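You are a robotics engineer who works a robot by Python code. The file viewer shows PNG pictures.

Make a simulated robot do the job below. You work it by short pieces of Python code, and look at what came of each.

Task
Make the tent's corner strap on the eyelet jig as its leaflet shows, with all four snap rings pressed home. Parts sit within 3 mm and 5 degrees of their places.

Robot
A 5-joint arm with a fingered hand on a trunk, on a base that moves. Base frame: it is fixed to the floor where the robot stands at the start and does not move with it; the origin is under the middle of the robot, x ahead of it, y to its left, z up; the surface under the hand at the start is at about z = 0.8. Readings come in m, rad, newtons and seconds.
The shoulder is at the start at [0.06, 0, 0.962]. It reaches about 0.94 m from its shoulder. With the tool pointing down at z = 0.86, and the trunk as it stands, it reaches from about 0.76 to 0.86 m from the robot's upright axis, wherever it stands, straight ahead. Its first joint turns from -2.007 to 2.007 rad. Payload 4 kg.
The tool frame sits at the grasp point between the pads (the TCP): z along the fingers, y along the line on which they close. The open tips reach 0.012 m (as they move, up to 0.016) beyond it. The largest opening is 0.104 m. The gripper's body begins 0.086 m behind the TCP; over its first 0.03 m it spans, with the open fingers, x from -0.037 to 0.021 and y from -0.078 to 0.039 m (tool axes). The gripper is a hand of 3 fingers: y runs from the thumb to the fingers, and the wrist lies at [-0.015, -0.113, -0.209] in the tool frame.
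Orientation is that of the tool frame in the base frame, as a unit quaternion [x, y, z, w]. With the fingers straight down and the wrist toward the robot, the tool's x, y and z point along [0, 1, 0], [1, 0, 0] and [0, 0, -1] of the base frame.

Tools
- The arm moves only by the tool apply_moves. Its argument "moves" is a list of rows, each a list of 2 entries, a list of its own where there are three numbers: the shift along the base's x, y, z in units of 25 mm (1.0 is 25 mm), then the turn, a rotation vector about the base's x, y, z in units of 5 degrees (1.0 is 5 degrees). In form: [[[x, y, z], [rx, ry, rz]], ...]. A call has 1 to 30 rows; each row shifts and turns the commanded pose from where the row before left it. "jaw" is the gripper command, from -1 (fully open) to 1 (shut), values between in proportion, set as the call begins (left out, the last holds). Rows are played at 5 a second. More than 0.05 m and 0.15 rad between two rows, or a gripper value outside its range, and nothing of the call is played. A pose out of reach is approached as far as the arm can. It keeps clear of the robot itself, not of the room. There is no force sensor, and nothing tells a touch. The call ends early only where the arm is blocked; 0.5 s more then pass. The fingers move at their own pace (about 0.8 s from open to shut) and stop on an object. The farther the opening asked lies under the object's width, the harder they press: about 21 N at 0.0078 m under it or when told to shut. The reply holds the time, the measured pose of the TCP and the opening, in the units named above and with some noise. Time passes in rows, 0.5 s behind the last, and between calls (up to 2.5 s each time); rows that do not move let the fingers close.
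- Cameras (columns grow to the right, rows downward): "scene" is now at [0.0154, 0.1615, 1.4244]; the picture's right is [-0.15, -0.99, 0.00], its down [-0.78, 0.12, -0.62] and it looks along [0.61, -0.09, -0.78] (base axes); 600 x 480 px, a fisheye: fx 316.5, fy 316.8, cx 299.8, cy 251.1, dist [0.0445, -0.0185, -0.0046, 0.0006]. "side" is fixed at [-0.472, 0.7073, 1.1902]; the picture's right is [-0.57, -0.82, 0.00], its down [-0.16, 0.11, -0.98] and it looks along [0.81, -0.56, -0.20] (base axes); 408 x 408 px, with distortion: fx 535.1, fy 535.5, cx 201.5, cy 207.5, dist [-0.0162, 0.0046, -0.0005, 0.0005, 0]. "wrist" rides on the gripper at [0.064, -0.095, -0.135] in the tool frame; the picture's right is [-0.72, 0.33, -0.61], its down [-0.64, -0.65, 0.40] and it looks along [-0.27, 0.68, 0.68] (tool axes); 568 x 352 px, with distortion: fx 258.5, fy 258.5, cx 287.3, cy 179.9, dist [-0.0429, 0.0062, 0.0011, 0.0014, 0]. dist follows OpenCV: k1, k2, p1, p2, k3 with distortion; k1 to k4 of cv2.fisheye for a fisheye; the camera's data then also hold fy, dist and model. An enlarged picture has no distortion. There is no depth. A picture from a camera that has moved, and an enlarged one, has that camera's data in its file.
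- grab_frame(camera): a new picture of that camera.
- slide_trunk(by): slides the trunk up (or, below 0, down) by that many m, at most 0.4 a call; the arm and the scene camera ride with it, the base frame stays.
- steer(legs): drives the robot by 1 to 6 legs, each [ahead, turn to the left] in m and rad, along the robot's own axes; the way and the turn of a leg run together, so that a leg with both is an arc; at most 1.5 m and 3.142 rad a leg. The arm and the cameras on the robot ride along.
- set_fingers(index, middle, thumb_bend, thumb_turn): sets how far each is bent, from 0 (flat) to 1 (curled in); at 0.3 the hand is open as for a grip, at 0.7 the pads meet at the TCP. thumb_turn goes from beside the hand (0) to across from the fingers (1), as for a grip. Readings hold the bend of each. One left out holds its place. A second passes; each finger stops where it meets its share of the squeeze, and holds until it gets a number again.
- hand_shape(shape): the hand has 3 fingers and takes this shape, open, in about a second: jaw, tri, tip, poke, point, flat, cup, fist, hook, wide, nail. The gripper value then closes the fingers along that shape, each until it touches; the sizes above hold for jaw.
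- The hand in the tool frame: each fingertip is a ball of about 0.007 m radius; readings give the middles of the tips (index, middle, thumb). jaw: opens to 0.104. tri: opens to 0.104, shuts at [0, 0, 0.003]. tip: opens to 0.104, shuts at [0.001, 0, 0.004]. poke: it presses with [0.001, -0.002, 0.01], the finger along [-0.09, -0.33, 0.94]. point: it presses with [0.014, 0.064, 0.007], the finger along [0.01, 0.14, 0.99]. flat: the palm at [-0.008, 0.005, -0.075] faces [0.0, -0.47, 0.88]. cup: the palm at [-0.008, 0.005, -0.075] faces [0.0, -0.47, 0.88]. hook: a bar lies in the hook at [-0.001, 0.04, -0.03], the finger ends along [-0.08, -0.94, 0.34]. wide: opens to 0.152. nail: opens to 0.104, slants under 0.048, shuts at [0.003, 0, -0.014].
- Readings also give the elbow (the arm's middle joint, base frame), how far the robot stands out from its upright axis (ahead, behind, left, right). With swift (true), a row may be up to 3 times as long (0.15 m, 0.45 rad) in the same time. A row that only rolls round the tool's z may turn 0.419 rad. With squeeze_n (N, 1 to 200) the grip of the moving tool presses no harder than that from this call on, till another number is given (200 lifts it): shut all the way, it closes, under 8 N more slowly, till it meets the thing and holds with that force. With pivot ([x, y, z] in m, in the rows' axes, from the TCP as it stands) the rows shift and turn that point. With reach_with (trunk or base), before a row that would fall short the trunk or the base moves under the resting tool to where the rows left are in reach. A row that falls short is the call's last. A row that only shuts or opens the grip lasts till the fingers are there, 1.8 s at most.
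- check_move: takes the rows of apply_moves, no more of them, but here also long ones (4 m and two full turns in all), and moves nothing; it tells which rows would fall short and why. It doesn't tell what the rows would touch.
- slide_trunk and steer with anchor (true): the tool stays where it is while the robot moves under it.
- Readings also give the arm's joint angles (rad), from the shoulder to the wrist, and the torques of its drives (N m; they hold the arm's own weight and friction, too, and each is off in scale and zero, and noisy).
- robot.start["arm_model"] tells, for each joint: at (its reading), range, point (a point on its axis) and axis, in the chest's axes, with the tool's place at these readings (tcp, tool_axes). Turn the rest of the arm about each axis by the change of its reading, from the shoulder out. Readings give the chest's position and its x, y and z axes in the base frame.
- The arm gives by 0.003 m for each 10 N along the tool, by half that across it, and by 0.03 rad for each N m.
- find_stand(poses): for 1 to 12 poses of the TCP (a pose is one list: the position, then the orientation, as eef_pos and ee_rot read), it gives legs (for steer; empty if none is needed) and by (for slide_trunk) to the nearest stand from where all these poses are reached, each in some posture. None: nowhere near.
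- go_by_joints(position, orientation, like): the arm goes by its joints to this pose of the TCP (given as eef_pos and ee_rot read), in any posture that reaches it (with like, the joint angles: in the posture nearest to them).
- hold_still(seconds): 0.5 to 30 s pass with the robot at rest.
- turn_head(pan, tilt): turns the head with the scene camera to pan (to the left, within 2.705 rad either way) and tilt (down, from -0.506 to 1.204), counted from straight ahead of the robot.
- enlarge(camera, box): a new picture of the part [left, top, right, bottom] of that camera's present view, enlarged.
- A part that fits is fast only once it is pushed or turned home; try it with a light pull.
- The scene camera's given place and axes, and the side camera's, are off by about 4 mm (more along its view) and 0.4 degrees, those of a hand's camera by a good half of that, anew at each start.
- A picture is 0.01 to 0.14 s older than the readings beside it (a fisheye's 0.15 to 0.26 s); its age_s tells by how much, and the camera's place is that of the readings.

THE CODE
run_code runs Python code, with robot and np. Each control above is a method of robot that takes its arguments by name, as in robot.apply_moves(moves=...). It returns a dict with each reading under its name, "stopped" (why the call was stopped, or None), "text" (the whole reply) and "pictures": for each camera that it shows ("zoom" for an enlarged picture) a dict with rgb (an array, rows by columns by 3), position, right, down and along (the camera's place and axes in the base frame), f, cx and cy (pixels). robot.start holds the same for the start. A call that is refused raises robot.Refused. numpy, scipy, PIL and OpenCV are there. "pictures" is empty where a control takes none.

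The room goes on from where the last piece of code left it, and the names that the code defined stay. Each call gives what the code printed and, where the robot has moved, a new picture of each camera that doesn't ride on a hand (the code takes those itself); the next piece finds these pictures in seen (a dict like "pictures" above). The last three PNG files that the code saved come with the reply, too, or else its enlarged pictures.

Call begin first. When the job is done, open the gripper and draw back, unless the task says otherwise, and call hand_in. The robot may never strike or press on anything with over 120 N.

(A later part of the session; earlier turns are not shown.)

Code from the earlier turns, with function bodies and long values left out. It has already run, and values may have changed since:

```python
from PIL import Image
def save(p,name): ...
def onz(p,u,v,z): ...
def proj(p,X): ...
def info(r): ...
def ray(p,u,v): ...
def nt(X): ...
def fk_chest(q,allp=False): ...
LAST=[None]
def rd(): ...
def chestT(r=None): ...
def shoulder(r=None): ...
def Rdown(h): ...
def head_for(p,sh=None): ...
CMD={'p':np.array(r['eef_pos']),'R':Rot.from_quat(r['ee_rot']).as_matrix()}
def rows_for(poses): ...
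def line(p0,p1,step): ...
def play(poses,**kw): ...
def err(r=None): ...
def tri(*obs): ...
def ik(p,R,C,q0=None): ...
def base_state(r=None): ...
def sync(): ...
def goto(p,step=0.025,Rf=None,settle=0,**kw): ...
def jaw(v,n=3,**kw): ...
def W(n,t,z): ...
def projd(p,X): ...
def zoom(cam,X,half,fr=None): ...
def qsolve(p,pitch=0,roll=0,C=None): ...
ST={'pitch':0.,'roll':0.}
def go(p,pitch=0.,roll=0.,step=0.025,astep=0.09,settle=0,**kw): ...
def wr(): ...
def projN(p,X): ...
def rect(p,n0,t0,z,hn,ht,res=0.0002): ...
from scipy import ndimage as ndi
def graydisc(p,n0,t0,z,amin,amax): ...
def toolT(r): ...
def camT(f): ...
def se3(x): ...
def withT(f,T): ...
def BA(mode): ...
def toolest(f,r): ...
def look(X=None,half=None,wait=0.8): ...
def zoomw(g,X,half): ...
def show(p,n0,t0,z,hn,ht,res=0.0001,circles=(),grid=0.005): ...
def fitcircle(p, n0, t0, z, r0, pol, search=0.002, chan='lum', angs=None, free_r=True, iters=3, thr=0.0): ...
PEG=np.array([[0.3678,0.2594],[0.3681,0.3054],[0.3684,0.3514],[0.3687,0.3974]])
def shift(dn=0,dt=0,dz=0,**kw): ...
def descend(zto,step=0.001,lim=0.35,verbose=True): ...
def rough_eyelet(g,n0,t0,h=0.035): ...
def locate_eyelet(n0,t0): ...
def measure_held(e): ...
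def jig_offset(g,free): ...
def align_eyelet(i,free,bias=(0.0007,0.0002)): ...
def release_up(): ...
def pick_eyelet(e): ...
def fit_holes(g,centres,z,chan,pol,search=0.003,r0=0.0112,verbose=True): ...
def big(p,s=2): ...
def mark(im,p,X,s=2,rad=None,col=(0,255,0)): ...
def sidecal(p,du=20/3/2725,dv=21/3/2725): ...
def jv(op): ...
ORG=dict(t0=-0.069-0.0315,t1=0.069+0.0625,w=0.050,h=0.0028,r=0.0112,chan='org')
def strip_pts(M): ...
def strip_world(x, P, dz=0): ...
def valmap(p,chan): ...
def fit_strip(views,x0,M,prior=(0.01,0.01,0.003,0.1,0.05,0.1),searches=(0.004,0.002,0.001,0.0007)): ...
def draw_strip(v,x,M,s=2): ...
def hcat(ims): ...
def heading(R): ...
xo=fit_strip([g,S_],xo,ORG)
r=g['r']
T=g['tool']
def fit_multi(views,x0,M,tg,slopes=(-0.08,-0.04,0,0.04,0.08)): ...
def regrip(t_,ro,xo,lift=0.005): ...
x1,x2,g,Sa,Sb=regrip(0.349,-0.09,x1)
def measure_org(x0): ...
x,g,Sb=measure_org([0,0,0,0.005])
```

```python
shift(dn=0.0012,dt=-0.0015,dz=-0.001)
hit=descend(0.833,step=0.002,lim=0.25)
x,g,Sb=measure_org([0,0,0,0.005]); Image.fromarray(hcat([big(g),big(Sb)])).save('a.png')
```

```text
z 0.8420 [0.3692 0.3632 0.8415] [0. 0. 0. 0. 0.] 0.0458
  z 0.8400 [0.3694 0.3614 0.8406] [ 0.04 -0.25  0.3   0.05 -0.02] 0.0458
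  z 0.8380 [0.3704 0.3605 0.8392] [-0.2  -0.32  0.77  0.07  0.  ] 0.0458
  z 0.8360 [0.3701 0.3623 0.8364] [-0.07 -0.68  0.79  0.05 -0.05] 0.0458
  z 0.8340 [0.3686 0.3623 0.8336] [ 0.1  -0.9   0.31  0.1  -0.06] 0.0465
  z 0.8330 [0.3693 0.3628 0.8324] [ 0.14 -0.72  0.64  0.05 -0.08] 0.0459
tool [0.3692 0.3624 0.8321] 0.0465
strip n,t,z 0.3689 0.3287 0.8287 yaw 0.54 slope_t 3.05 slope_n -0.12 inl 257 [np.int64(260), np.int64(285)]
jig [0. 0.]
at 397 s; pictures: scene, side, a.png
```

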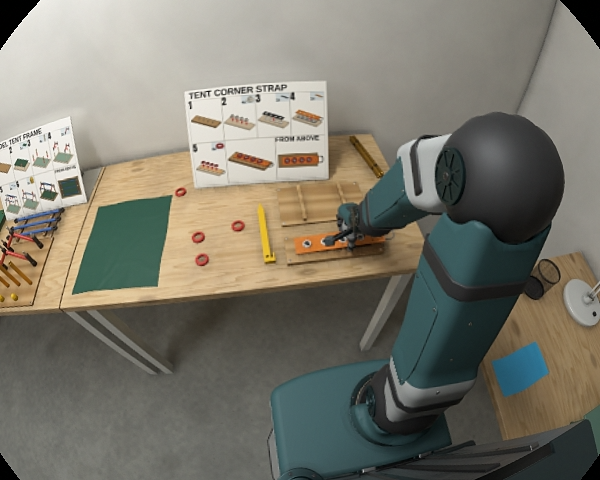

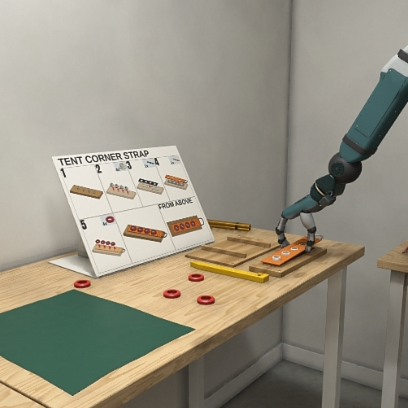

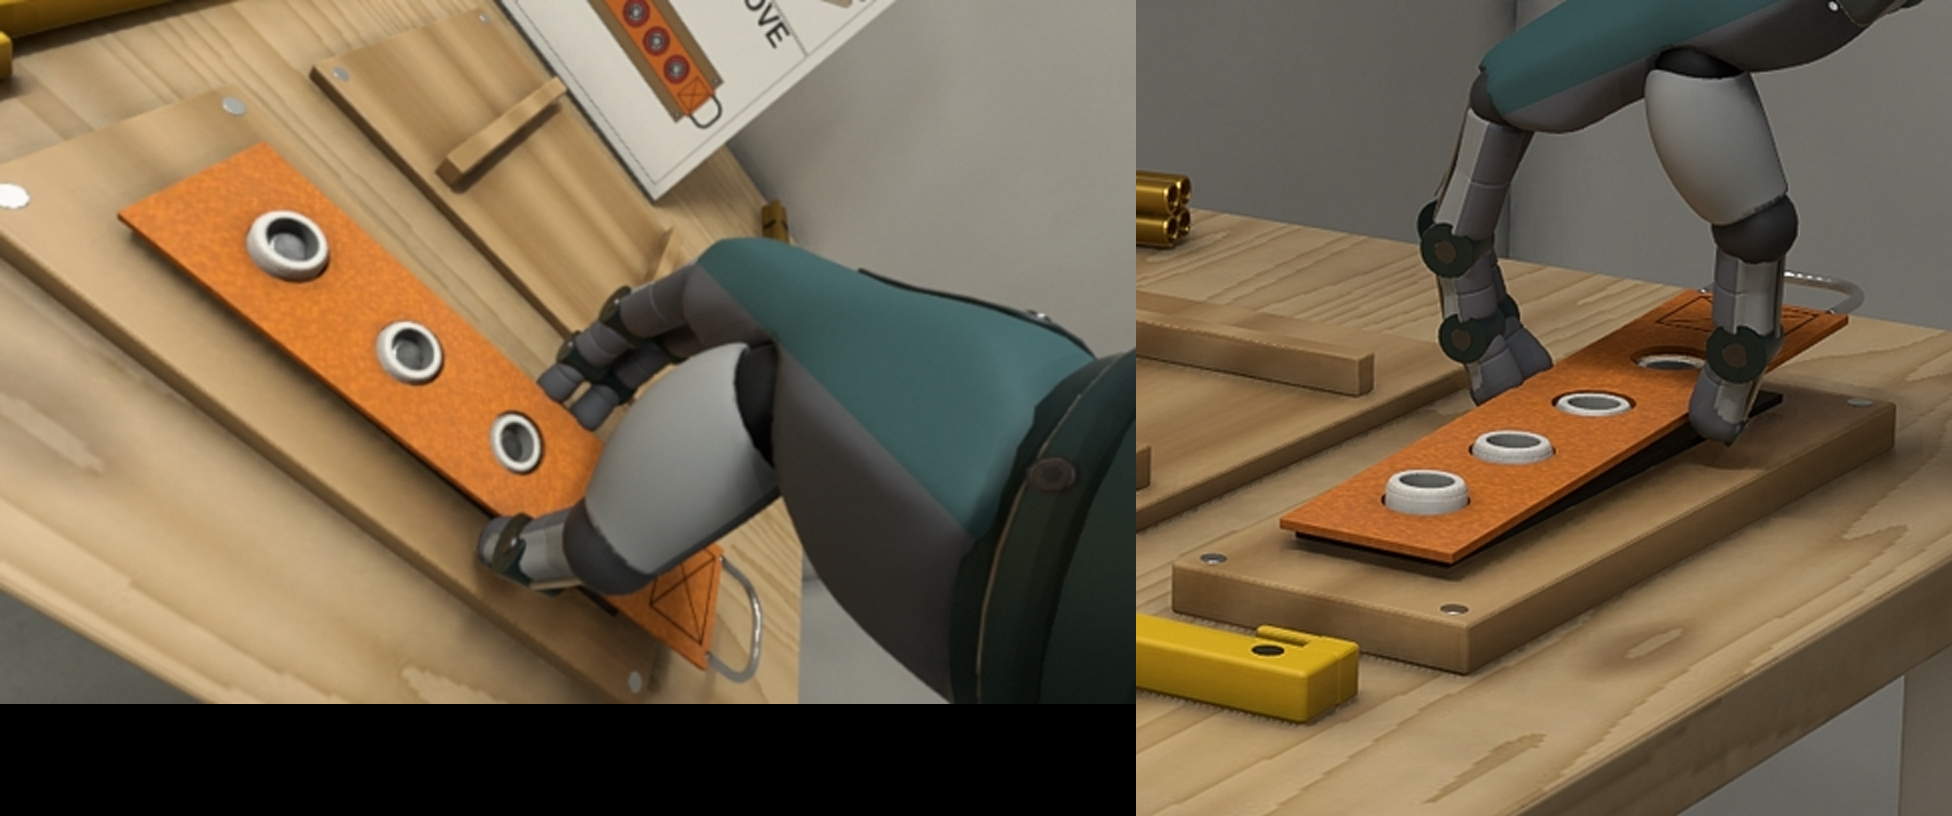

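```python
hit=descend(0.8255,step=0.0012,lim=0.22)
Sa=sidecal(zoom('side',W(0.37,0.33,0.82),44))
shift(dz=0.0008); r=jaw(jv(0.058),n=4)
shift(dz=0.02,step=0.006); shift(dz=0.025); go(W(0.38,0.37,0.88),0,0)
g=look(); Sb=sidecal(zoom('side',W(0.37,0.33,0.82),44))
x=fit_strip([g,Sb],[0.369,0.3285,0.8225,0,0,0],ORG)
Image.fromarray(hcat([big(Sa),big(Sb)])).save('a.png'); save(g,'b.png')
```

```text
z 0.8318 [0.3697 0.3621 0.8312] [0. 0. 0. 0. 0.] 0.0466
  z 0.8306 [0.3689 0.3622 0.8297] [-0.01  0.31 -0.2   0.04 -0.02] 0.0451
  z 0.8294 [0.3681 0.3622 0.8298] [-0.42  0.32 -0.33 -0.04  0.04] 0.0451
  z 0.8282 [0.3683 0.3611 0.8279] [-0.04  0.12  0.08  0.    0.02] 0.0453
  z 0.8270 [0.3674 0.3611 0.8275] [ 0.09 -0.2   0.02 -0.08  0.08] 0.0457
  z 0.8258 [0.3675 0.3609 0.827 ] [-0.25  0.25  0.3   0.21  0.02] 0.0463
  z 0.8255 [0.3676 0.3614 0.8274] [-0.29  1.42  0.98  0.39  0.  ] 0.0451
strip n,t,z 0.3690 0.3272 0.8228 yaw 0.17 slope_t 0.20 slope_n 0.94 inl 335 [np.int64(290), np.int64(268)]
at 408 s; pictures: scene, side, a.png, b.png
```

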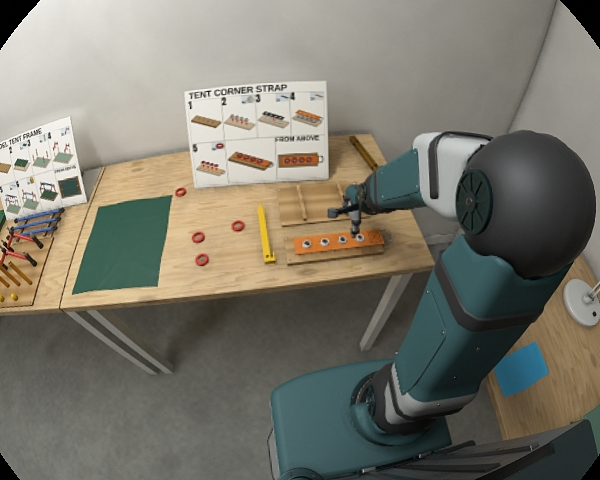

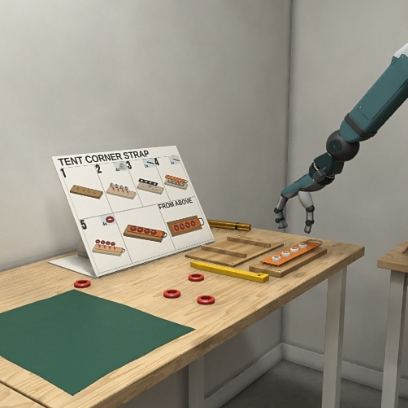

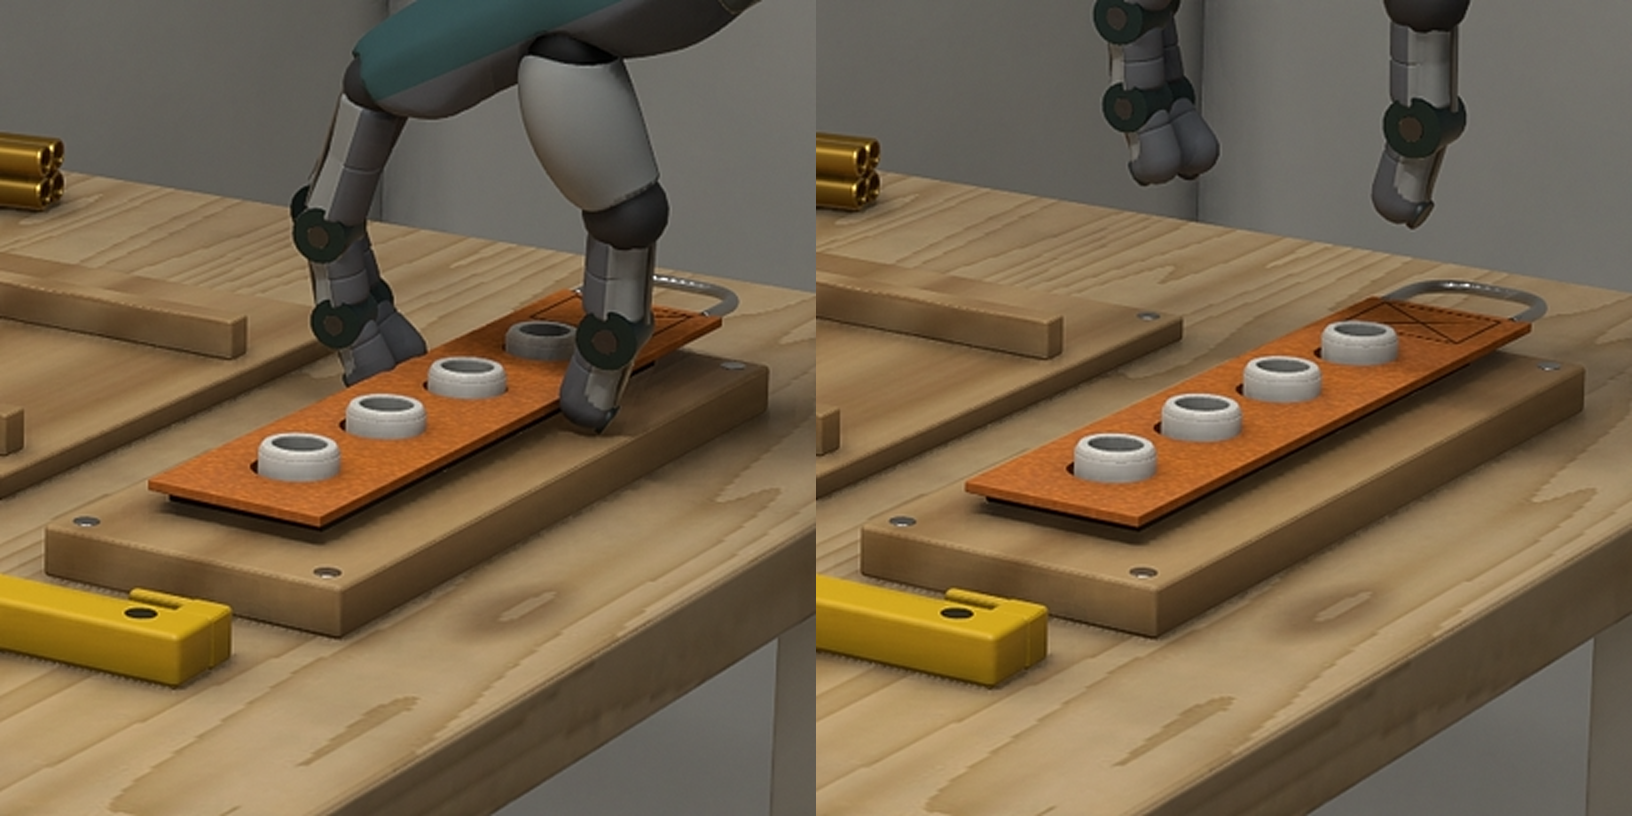

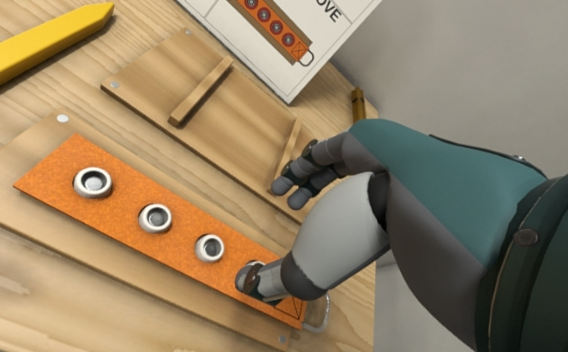

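```python
def rough_ring(g,n0,t0,h=0.04):
    im,ns,ts=rect(g,n0,t0,0.807,h,h,0.0004)
    f=im.astype(float)+1; m=((f[...,0]-f[...,1])/f[...,0]>0.5)&(f[...,0]>60)
    m=ndi.binary_opening(m,iterations=2); ys,xs=np.nonzero(m)
    lab,k=ndi.label(m); j=1+np.argmax([(lab==i).sum() for i in range(1,k+1)]); ys,xs=np.nonzero(lab==j)
    return np.array([ns[0]-(ys.min()+ys.max())/2*0.0004,ts[0]+(xs.min()+xs.max())/2*0.0004])
go(W(0.47,0.12,0.885)); g=look(); e=rough_ring(g,0.473,0.085); print(e)
jaw(jv(0.05),n=1); go(W(e[0],e[1],0.85))
g,z=look(W(e[0],e[1],0.806),60); save(z,'a.png')
Image.fromarray(hcat([show(z,e[0],e[1],0.802,0.026,0.026),show(z,e[0],e[1],0.810,0.026,0.026)])).save('b.png')
Sr=sidecal(zoom('side',W(e[0],e[1],0.81),20)); Image.fromarray(big(Sr,2)).save('c.png'); print(Sr['f'],(W(e[0],e[1],0.81)-Sr['position'])@Sr['along'])
```

```text
[0.4732 0.0842]
5451.1 1.1962908119307176
at 414 s; pictures: scene, side, a.png, b.png, c.png
```

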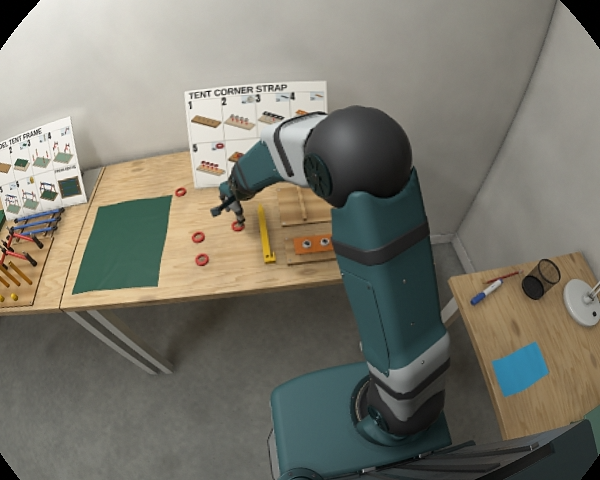

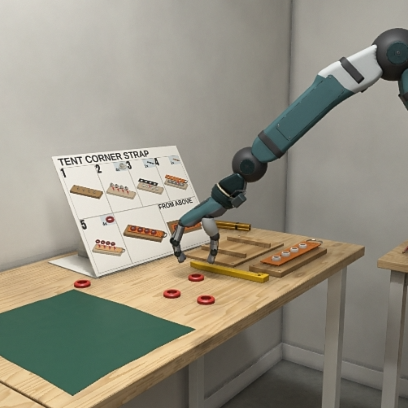

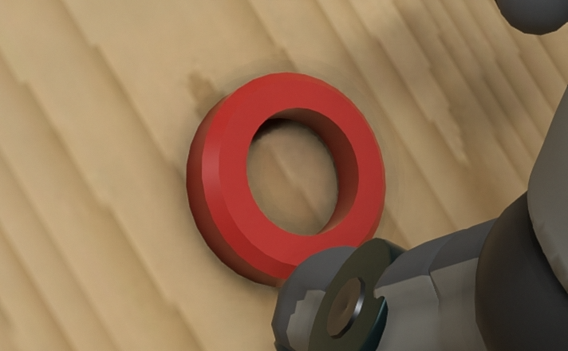

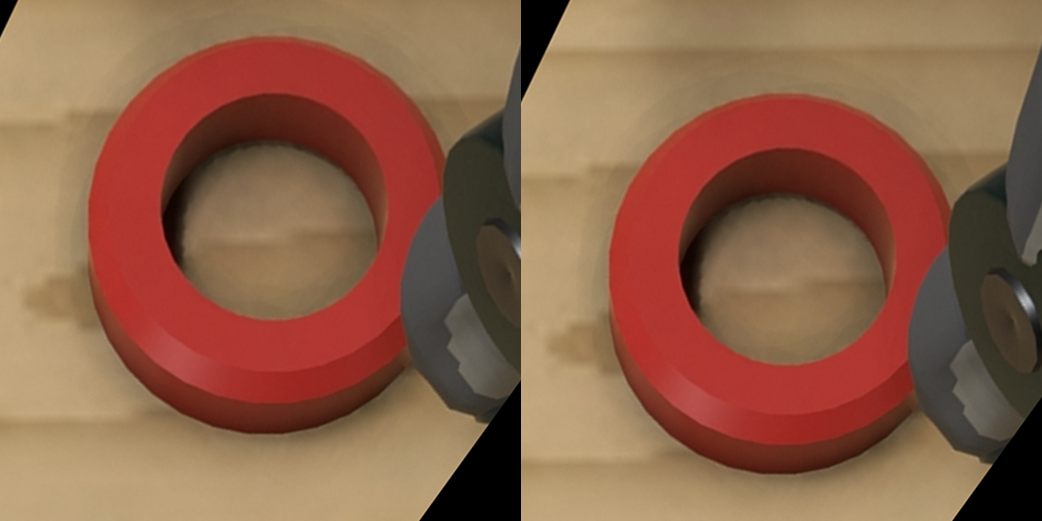

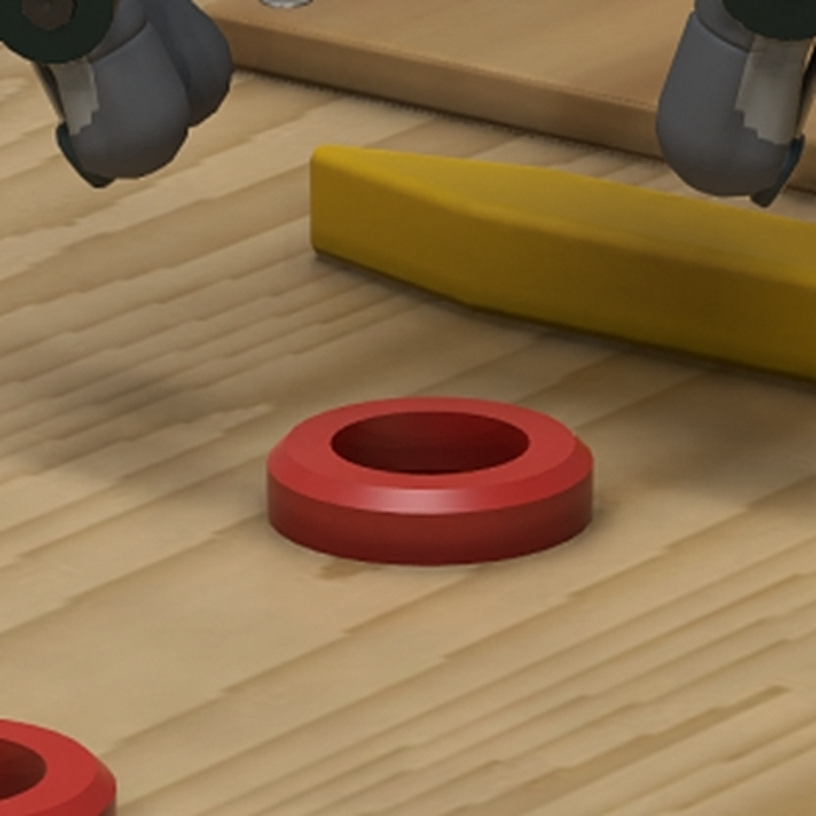

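```python
_fc=fitcircle
def fitring(p,n0,t0,z,search=0.003):
    q=dict(p); img=p['rgb'].astype(np.int16); v=np.clip((img[...,0]-img[...,1])*1.5,0,255).astype(np.uint8); q['rgb']=np.stack([v]*3,2)
    return fitcircle(q,n0,t0,z,0.01085,+1,search=search)
b,k=fitring(z,e[0],e[1],0.810); print(b,k)
def approach_ring(e):
    jaw(jv(0.048),n=2)
    p=W(e[0],e[1],0); h=head_for(p); u=np.array([np.cos(h),np.sin(h),0])
    go(p+[0,0,0.835],-0.02); go(p+[0,0,0.826],-0.02,step=0.005)
    g,z=look(W(e[0],e[1],0.808),70); c=nt(g['tool'][:3,3])
    b,k=fitring(z,e[0],e[1],0.810); print('bore',b,k,'tool',c)
    d=(b[:2]-c[:2]) if k>45 else np.zeros(2); print('corr',d)
    if np.linalg.norm(d)>0.005: raise RuntimeError('far')
    shift(d[0],d[1],0.817-CMD['p'][2],step=0.004)
    hit=descend(0.8095,step=0.001,lim=0.15)
    return b
b=approach_ring(b)
g,z=look(W(b[0],b[1],0.808),70); save(z,'a.png'); print(nt(g['tool'][:3,3]),g['r']['fingertips'],g['r']['joint torques'])
Sr=sidecal(zoom('side',W(b[0],b[1],0.815),24)); Image.fromarray(big(Sr,2)).save('c.png')
```

```text
[0.4736 0.0848 0.0109] 90
bore [0.4738 0.0856 0.0109] 90 tool [0.4728 0.0855 0.8265]
corr [0.001  0.0001]
  z 0.8160 [0.4738 0.0838 0.8161] [0. 0. 0. 0. 0.] 0.0491
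  z 0.8150 [0.4728 0.0846 0.8157] [ 0.22 -0.26 -0.27  0.06 -0.02] 0.0491
  z 0.8140 [0.4731 0.085  0.8145] [-0.09  0.24 -0.16  0.02 -0.03] 0.0491
  z 0.8130 [0.473  0.0851 0.8145] [-0.08  0.17 -0.35  0.11 -0.01] 0.0491
  z 0.8120 [0.4732 0.0845 0.8117] [-0.04  0.66 -0.03  0.13 -0.01] 0.0491
  z 0.8110 [0.473  0.0843 0.8116] [-0.3   1.02  0.31  0.33 -0.05] 0.0491
[0.4722 0.0844 0.812 ] [[0.0092, 0.0306, 0.004], [-0.0089, 0.0313, 0.004], [-0.0003, -0.032, 0.0028]] [-0.4, -12.8, -0.22, -6.35, -0.06, -0.42, -0.02]
at 422 s; pictures: scene, side, a.png, c.png
```

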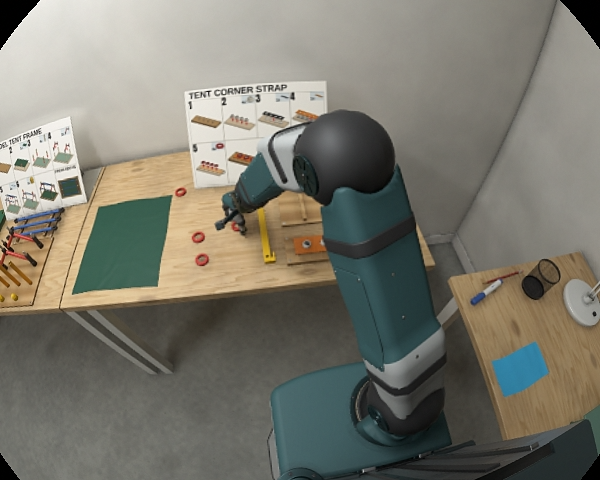

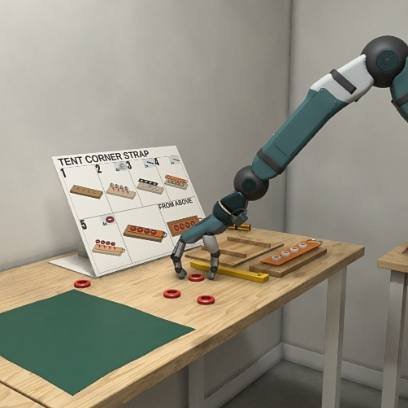

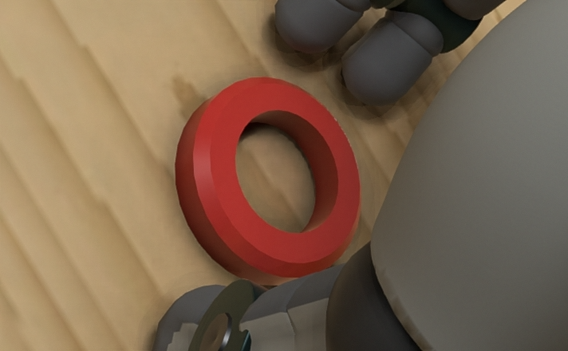

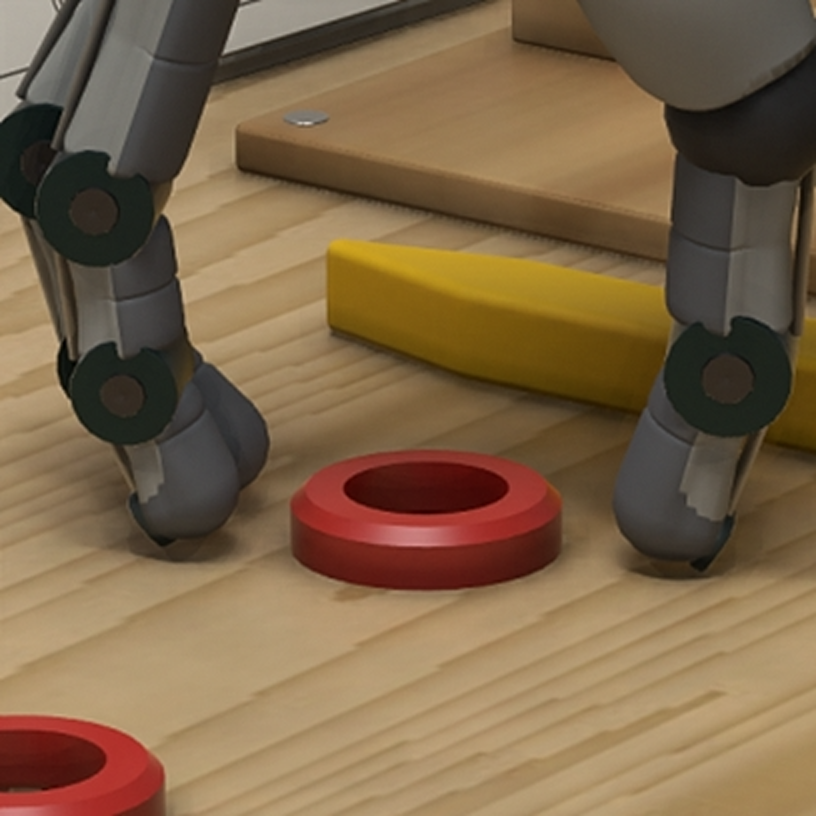

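```python
shift(dz=0.0008)
r=jaw(jv(0.036),n=2,squeeze_n=6); print(r['opening'],r['fingertips'],r['joint torques'])
r=jaw(jv(0.0275),n=4); print(r['opening'],r['fingertips'],r['joint torques'])
g,z=look(W(b[0],b[1],0.808),70); c=nt(g['tool'][:3,3]); bb,k=fitring(z,b[0],b[1],0.810); print(c,bb,k)
HOLD={'loc':np.linalg.inv(g['tool'])@np.r_[W(bb[0],bb[1],0.810),1]}; print(HOLD)
S0=sidecal(zoom('side',W(b[0],b[1],0.815),24))
shift(dz=0.005,step=0.002)
g,z=look(W(b[0],b[1],0.812),70,wait=2); save(z,'a.png'); print(nt(g['tool'][:3,3]),g['r']['opening'],g['r']['fingertips'])
Sr=sidecal(zoom('side',W(b[0],b[1],0.815),24)); Image.fromarray(hcat([big(S0),big(Sr)])).save('c.png')
```

```text
0.035 [[0.0092, 0.0261, 0.0042], [-0.0089, 0.0245, 0.0045], [-0.0003, -0.0255, 0.0026]] [-0.16, -12.52, 0.05, -5.54, -0.03, -0.19, -0.06]
0.0306 [[0.0077, 0.0222, 0.0042], [-0.0085, 0.0222, 0.0035], [0.0004, -0.0213, 0.0032]] [0.0, -13.47, 0.05, -6.28, -0.02, -0.33, -0.02]
[0.4737 0.085  0.8118] [0.4747 0.0856 0.0108] 85
{'loc': array([-0.001 ,  0.0006,  0.0018,  1.    ])}
[0.4741 0.0852 0.8166] 0.0281 [[0.0092, 0.0219, 0.0041], [-0.0085, 0.0222, 0.0035], [-0.0007, -0.0209, 0.0019]]
at 429 s; pictures: scene, side, a.png, c.png
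```

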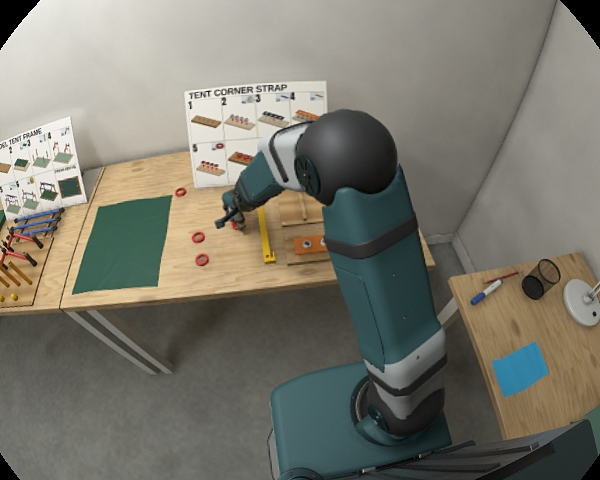

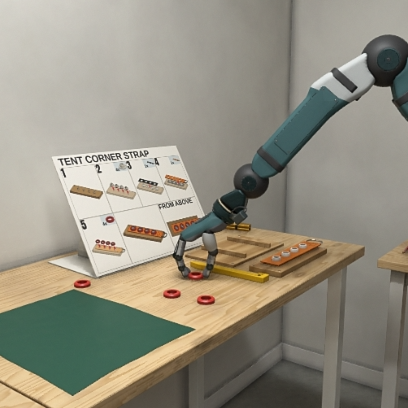

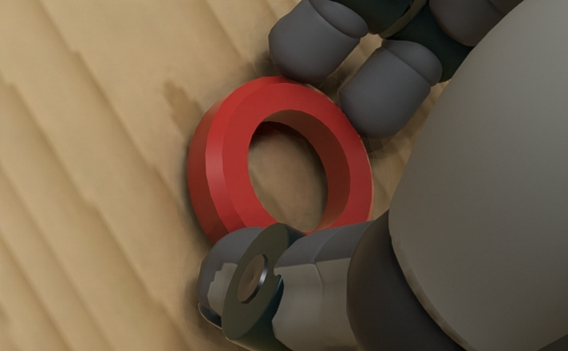

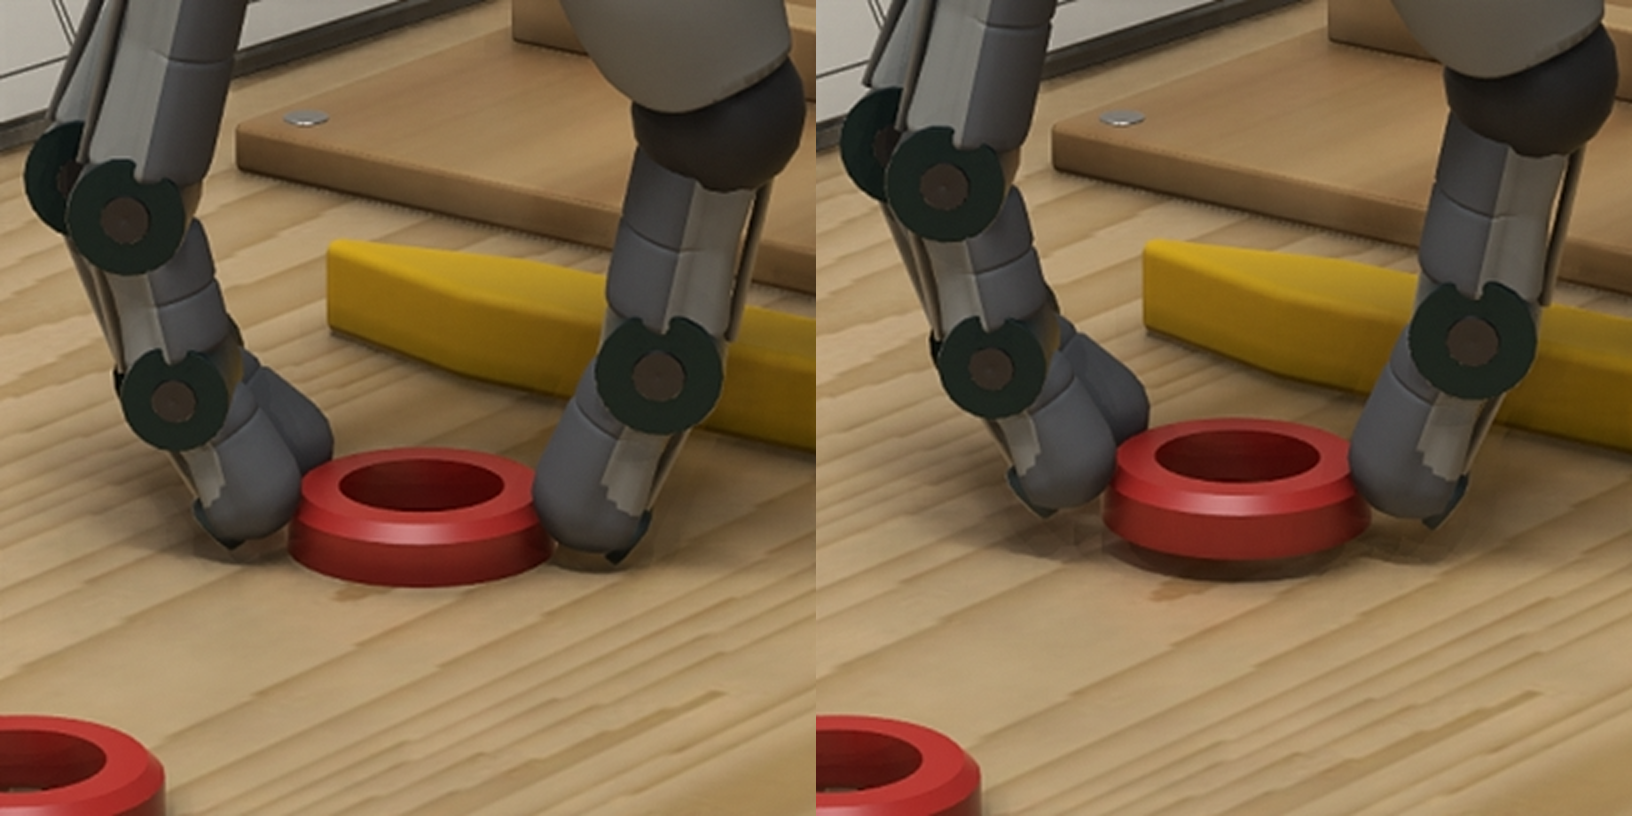

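```python
g,z=look(W(b[0],b[1],0.812),70,wait=5); pb=nt((g['tool']@HOLD['loc'])[:3]); bb,k=fitring(z,*pb); print('after 5 s',pb,bb,k,g['r']['opening'])
assert np.abs(bb[:2]-pb[:2]).max()<0.0012
shift(dz=0.055,step=0.01); go(W(0.385,0.385,0.875),-0.02,step=0.015)
ZB=0.829
def barrels(g,idx,ref=None,zoomed=True):
    out={}
    for i in idx:
        c=PEG[i] if ref is None else ref[i]
        v=zoomw(g,W(*c,ZB),50) if zoomed else g
        try: x,k=fitcircle(v,c[0],c[1],ZB,0.00705,+1,search=0.002)
        except Exception: continue
        print('   barrel',i,x,k)
        if k>55 and abs(x[2]-0.00705)<0.0003: out[i]=x[:2]
    return out
g=look(); save(g,'a.png'); B1=barrels(g,range(4)); print(jig_offset(g,[]))
go(W(0.375,0.36,0.885),-0.02,step=0.015); g=look(); save(g,'b.png'); B2=barrels(g,range(4)); print(jig_offset(g,[]))
```

```text
after 5 s [0.4743 0.0857 0.8153] [0.472  0.0873 0.0106] 25 0.0257
Traceback (most recent call last):
  File "code66", line 3, in <module>
    assert np.abs(bb[:2]-pb[:2]).max()<0.0012
           ^^^^^^^^^^^^^^^^^^^^^^^^^^^^^^^^^^
AssertionError
at 434 s; pictures: scene, side, 728_zoom.png
```

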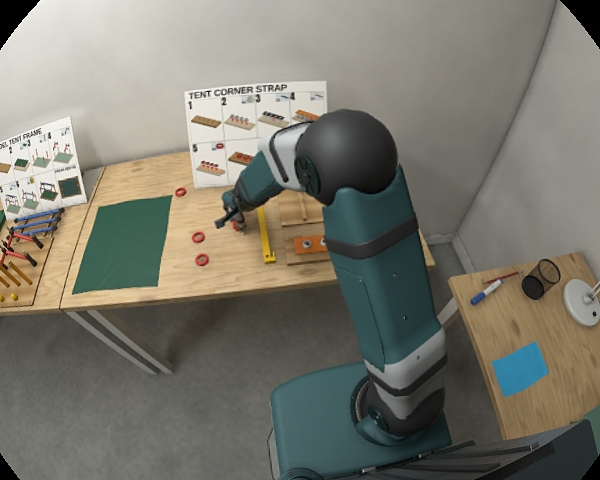

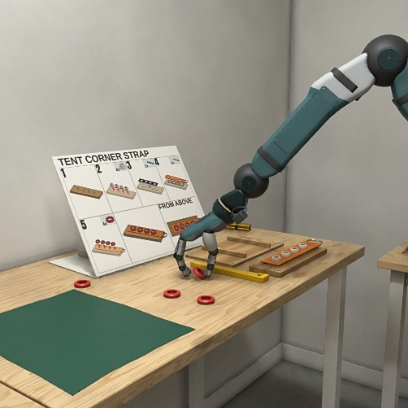

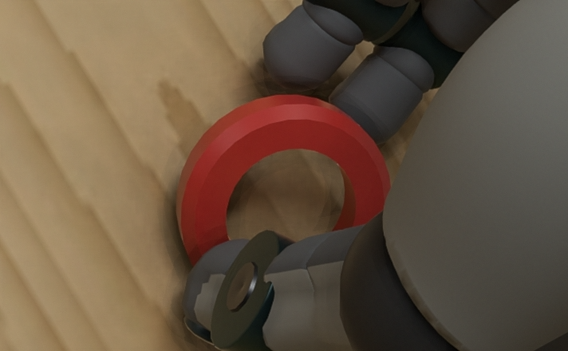

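```python
Sr=sidecal(zoom('side',W(b[0],b[1],0.815),24)); Image.fromarray(big(Sr)).save('c.png'); print(LAST[0]['fingertips'],LAST[0]['bend'])
```

```text
[[0.0081, 0.0208, 0.0037], [-0.0088, 0.0211, 0.0043], [0.0, -0.0203, 0.0028]] [0.6, 0.59, 0.6, 1.0]
at 434 s; pictures: c.png
```

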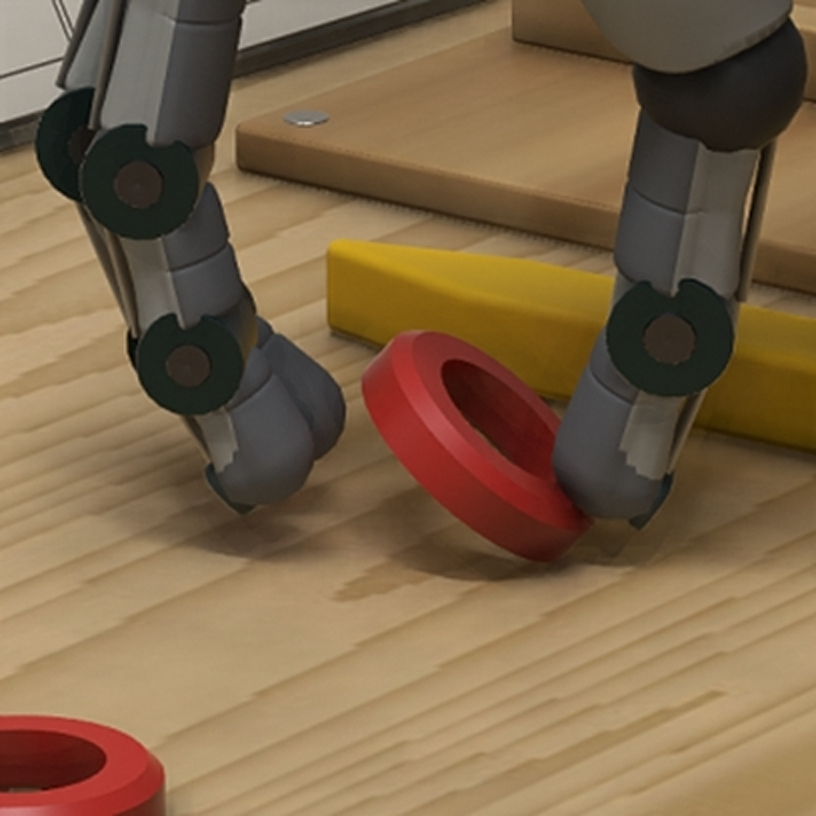

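```python
r=jaw(jv(0.034),n=3); r=jaw(jv(0.042),n=3); r=jaw(jv(0.056),n=3)
S0=sidecal(zoom('side',W(b[0],b[1],0.815),24))
shift(dz=0.035,step=0.008)
r=robot.hand_shape(shape='nail'); print(r['text'])
r=jaw(jv(0.046),n=4); print(r['opening'],r['fingertips'])
go(CMD['p'],0,0)
g=look(); e=rough_ring(g,0.473,0.085); print(e); save(g,'a.png')
Sr=sidecal(zoom('side',W(b[0],b[1],0.835),30)); Image.fromarray(hcat([big(S0),big(Sr)])).save('c.png')
```

```text
clock: 439.9
eef_pos: [0.4754, 0.0674, 0.8509]
ee_rot: [0.405, 0.914, 0.011, 0.005]
opening: 0.0913
shape: nail
bend: [0.32, 0.9, 0.35, 0.97]
fingertips: [[0.0016, 0.0589, 0.0016], [-0.0081, -0.0032, -0.0432], [0.0002, -0.0593, 0.0018]]
joint angles: [-0.415, 0.471, 0.0, 1.88, 0.0, 0.124, 0.0]
joint torques: [-0.33, -13.74, 0.1, -7.48, -0.05, -0.48, -0.01]
elbow: [0.1926, -0.2133, 1.2814]
trunk travel left (down, up): [-0.505, 0.485]
robot x, y, heading: [-0.0036, -0.3566, 0.316]
stands out: [0.651, 0.286, 0.326, 0.326]
chest position: [-0.0031, -0.3554, 0.9952]
chest axes: [[0.9486, 0.3165, 0.0], [-0.3165, 0.9486, -0.0001], [0.0, 0.0001, 1.0]]
head pan, tilt: [-0.15, 0.951]
0.046 [[0.0008, 0.0309, -0.0137], [-0.0085, -0.0032, -0.0475], [0.0005, -0.0306, -0.014]]
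[0.4702 0.0868]
at 443 s; pictures: scene, side, a.png, c.png
```

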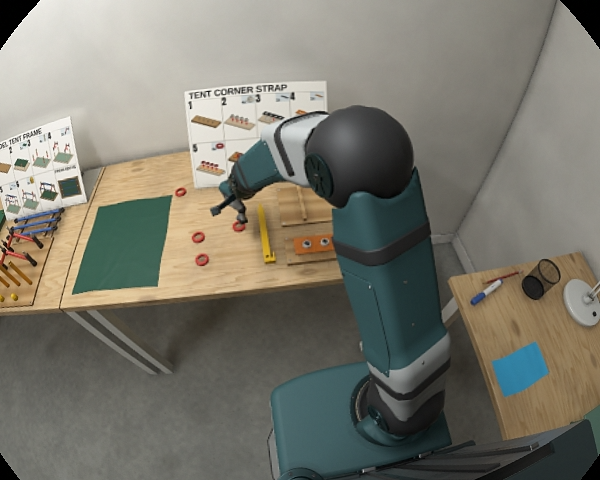

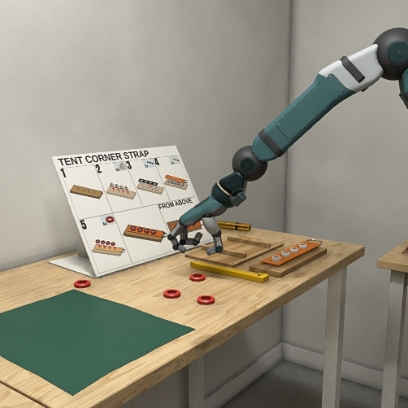

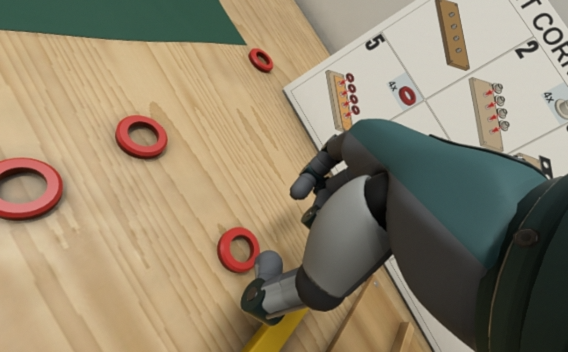

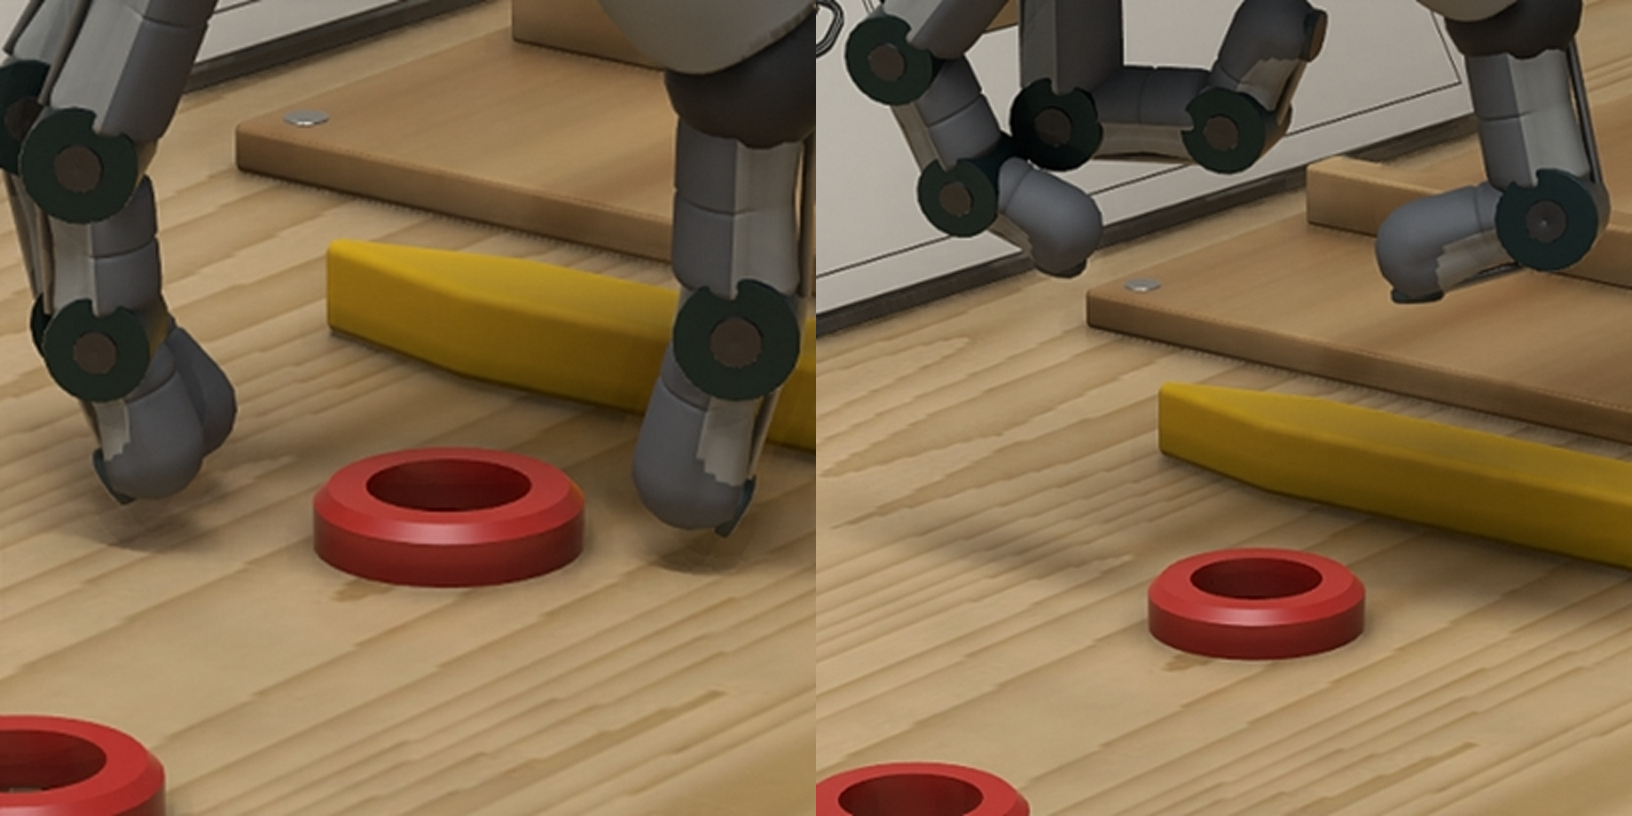

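```python
g,z=look(W(e[0],e[1],0.806),60); b,k=fitring(z,e[0],e[1],0.810); print(b,k)
p=W(b[0],b[1],0); h=head_for(p); u=np.array([np.cos(h),np.sin(h),0]); v=np.array([-np.sin(h),np.cos(h),0])
go(p-0.0015*v+[0,0,0.825]); go(p-0.0015*v+[0,0,0.808],step=0.005)
g,z=look(W(b[0],b[1],0.808),70); T=g['tool']; b,k=fitring(z,b[0],b[1],0.810); loc=(np.linalg.inv(T)@np.r_[W(b[0],b[1],0.81),1])[:3]; print(b,k,loc)
d=T[:3,:3]@np.array([loc[0]-0.0018,loc[1],0]); go(CMD['p']+[d[0],d[1],-0.007],step=0.004)
hit=descend(0.791,step=0.001,lim=0.15)
S0=sidecal(zoom('side',W(b[0],b[1],0.815),24))
shift(dz=0.0005)
r=jaw(1.0,n=1,squeeze_n=5); r=jaw(1.0,n=2); print(r['opening'],r['fingertips'],r['joint torques'])
g,z=look(W(b[0],b[1],0.808),70); save(z,'a.png')
S1=sidecal(zoom('side',W(b[0],b[1],0.815),24))
Image.fromarray(hcat([big(S0),big(S1)])).save('c.png')
```

```text
[0.4713 0.0871 0.0109] 90
[0.4717 0.0874 0.0108] 84 [ 0.0001  0.0018 -0.0003]
  z 0.8000 [0.4734 0.0896 0.8013] [0. 0. 0. 0. 0.] 0.0465
  z 0.7990 [0.4719 0.0881 0.7997] [-0.18  0.46 -0.31  0.02  0.02] 0.0465
  z 0.7980 [0.4719 0.0887 0.7995] [ 0.11 -0.2  -0.09  0.05  0.04] 0.0465
  z 0.7970 [0.4728 0.0888 0.7977] [-0.36  0.17 -0.72  0.03  0.02] 0.0465
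  z 0.7960 [0.4732 0.0883 0.7956] [ 0.    0.37 -0.55  0.06  0.05] 0.0465
  z 0.7950 [0.4724 0.0881 0.7965] [-0.12  0.08 -0.54  0.04  0.03] 0.0465
  z 0.7940 [0.4725 0.0879 0.7945] [-0.18  0.48 -0.34  0.05  0.02] 0.0465
  z 0.7930 [0.4721 0.0887 0.7934] [-0.22 -0.1  -0.33  0.19  0.03] 0.0465
0.0292 [[0.0017, 0.0211, -0.0122], [-0.0087, -0.0028, -0.0555], [0.0019, -0.0246, -0.0158]] [-0.17, -14.3, 0.02, -6.9, -0.06, -0.46, 0.02]
at 454 s; pictures: scene, side, a.png, c.png
```

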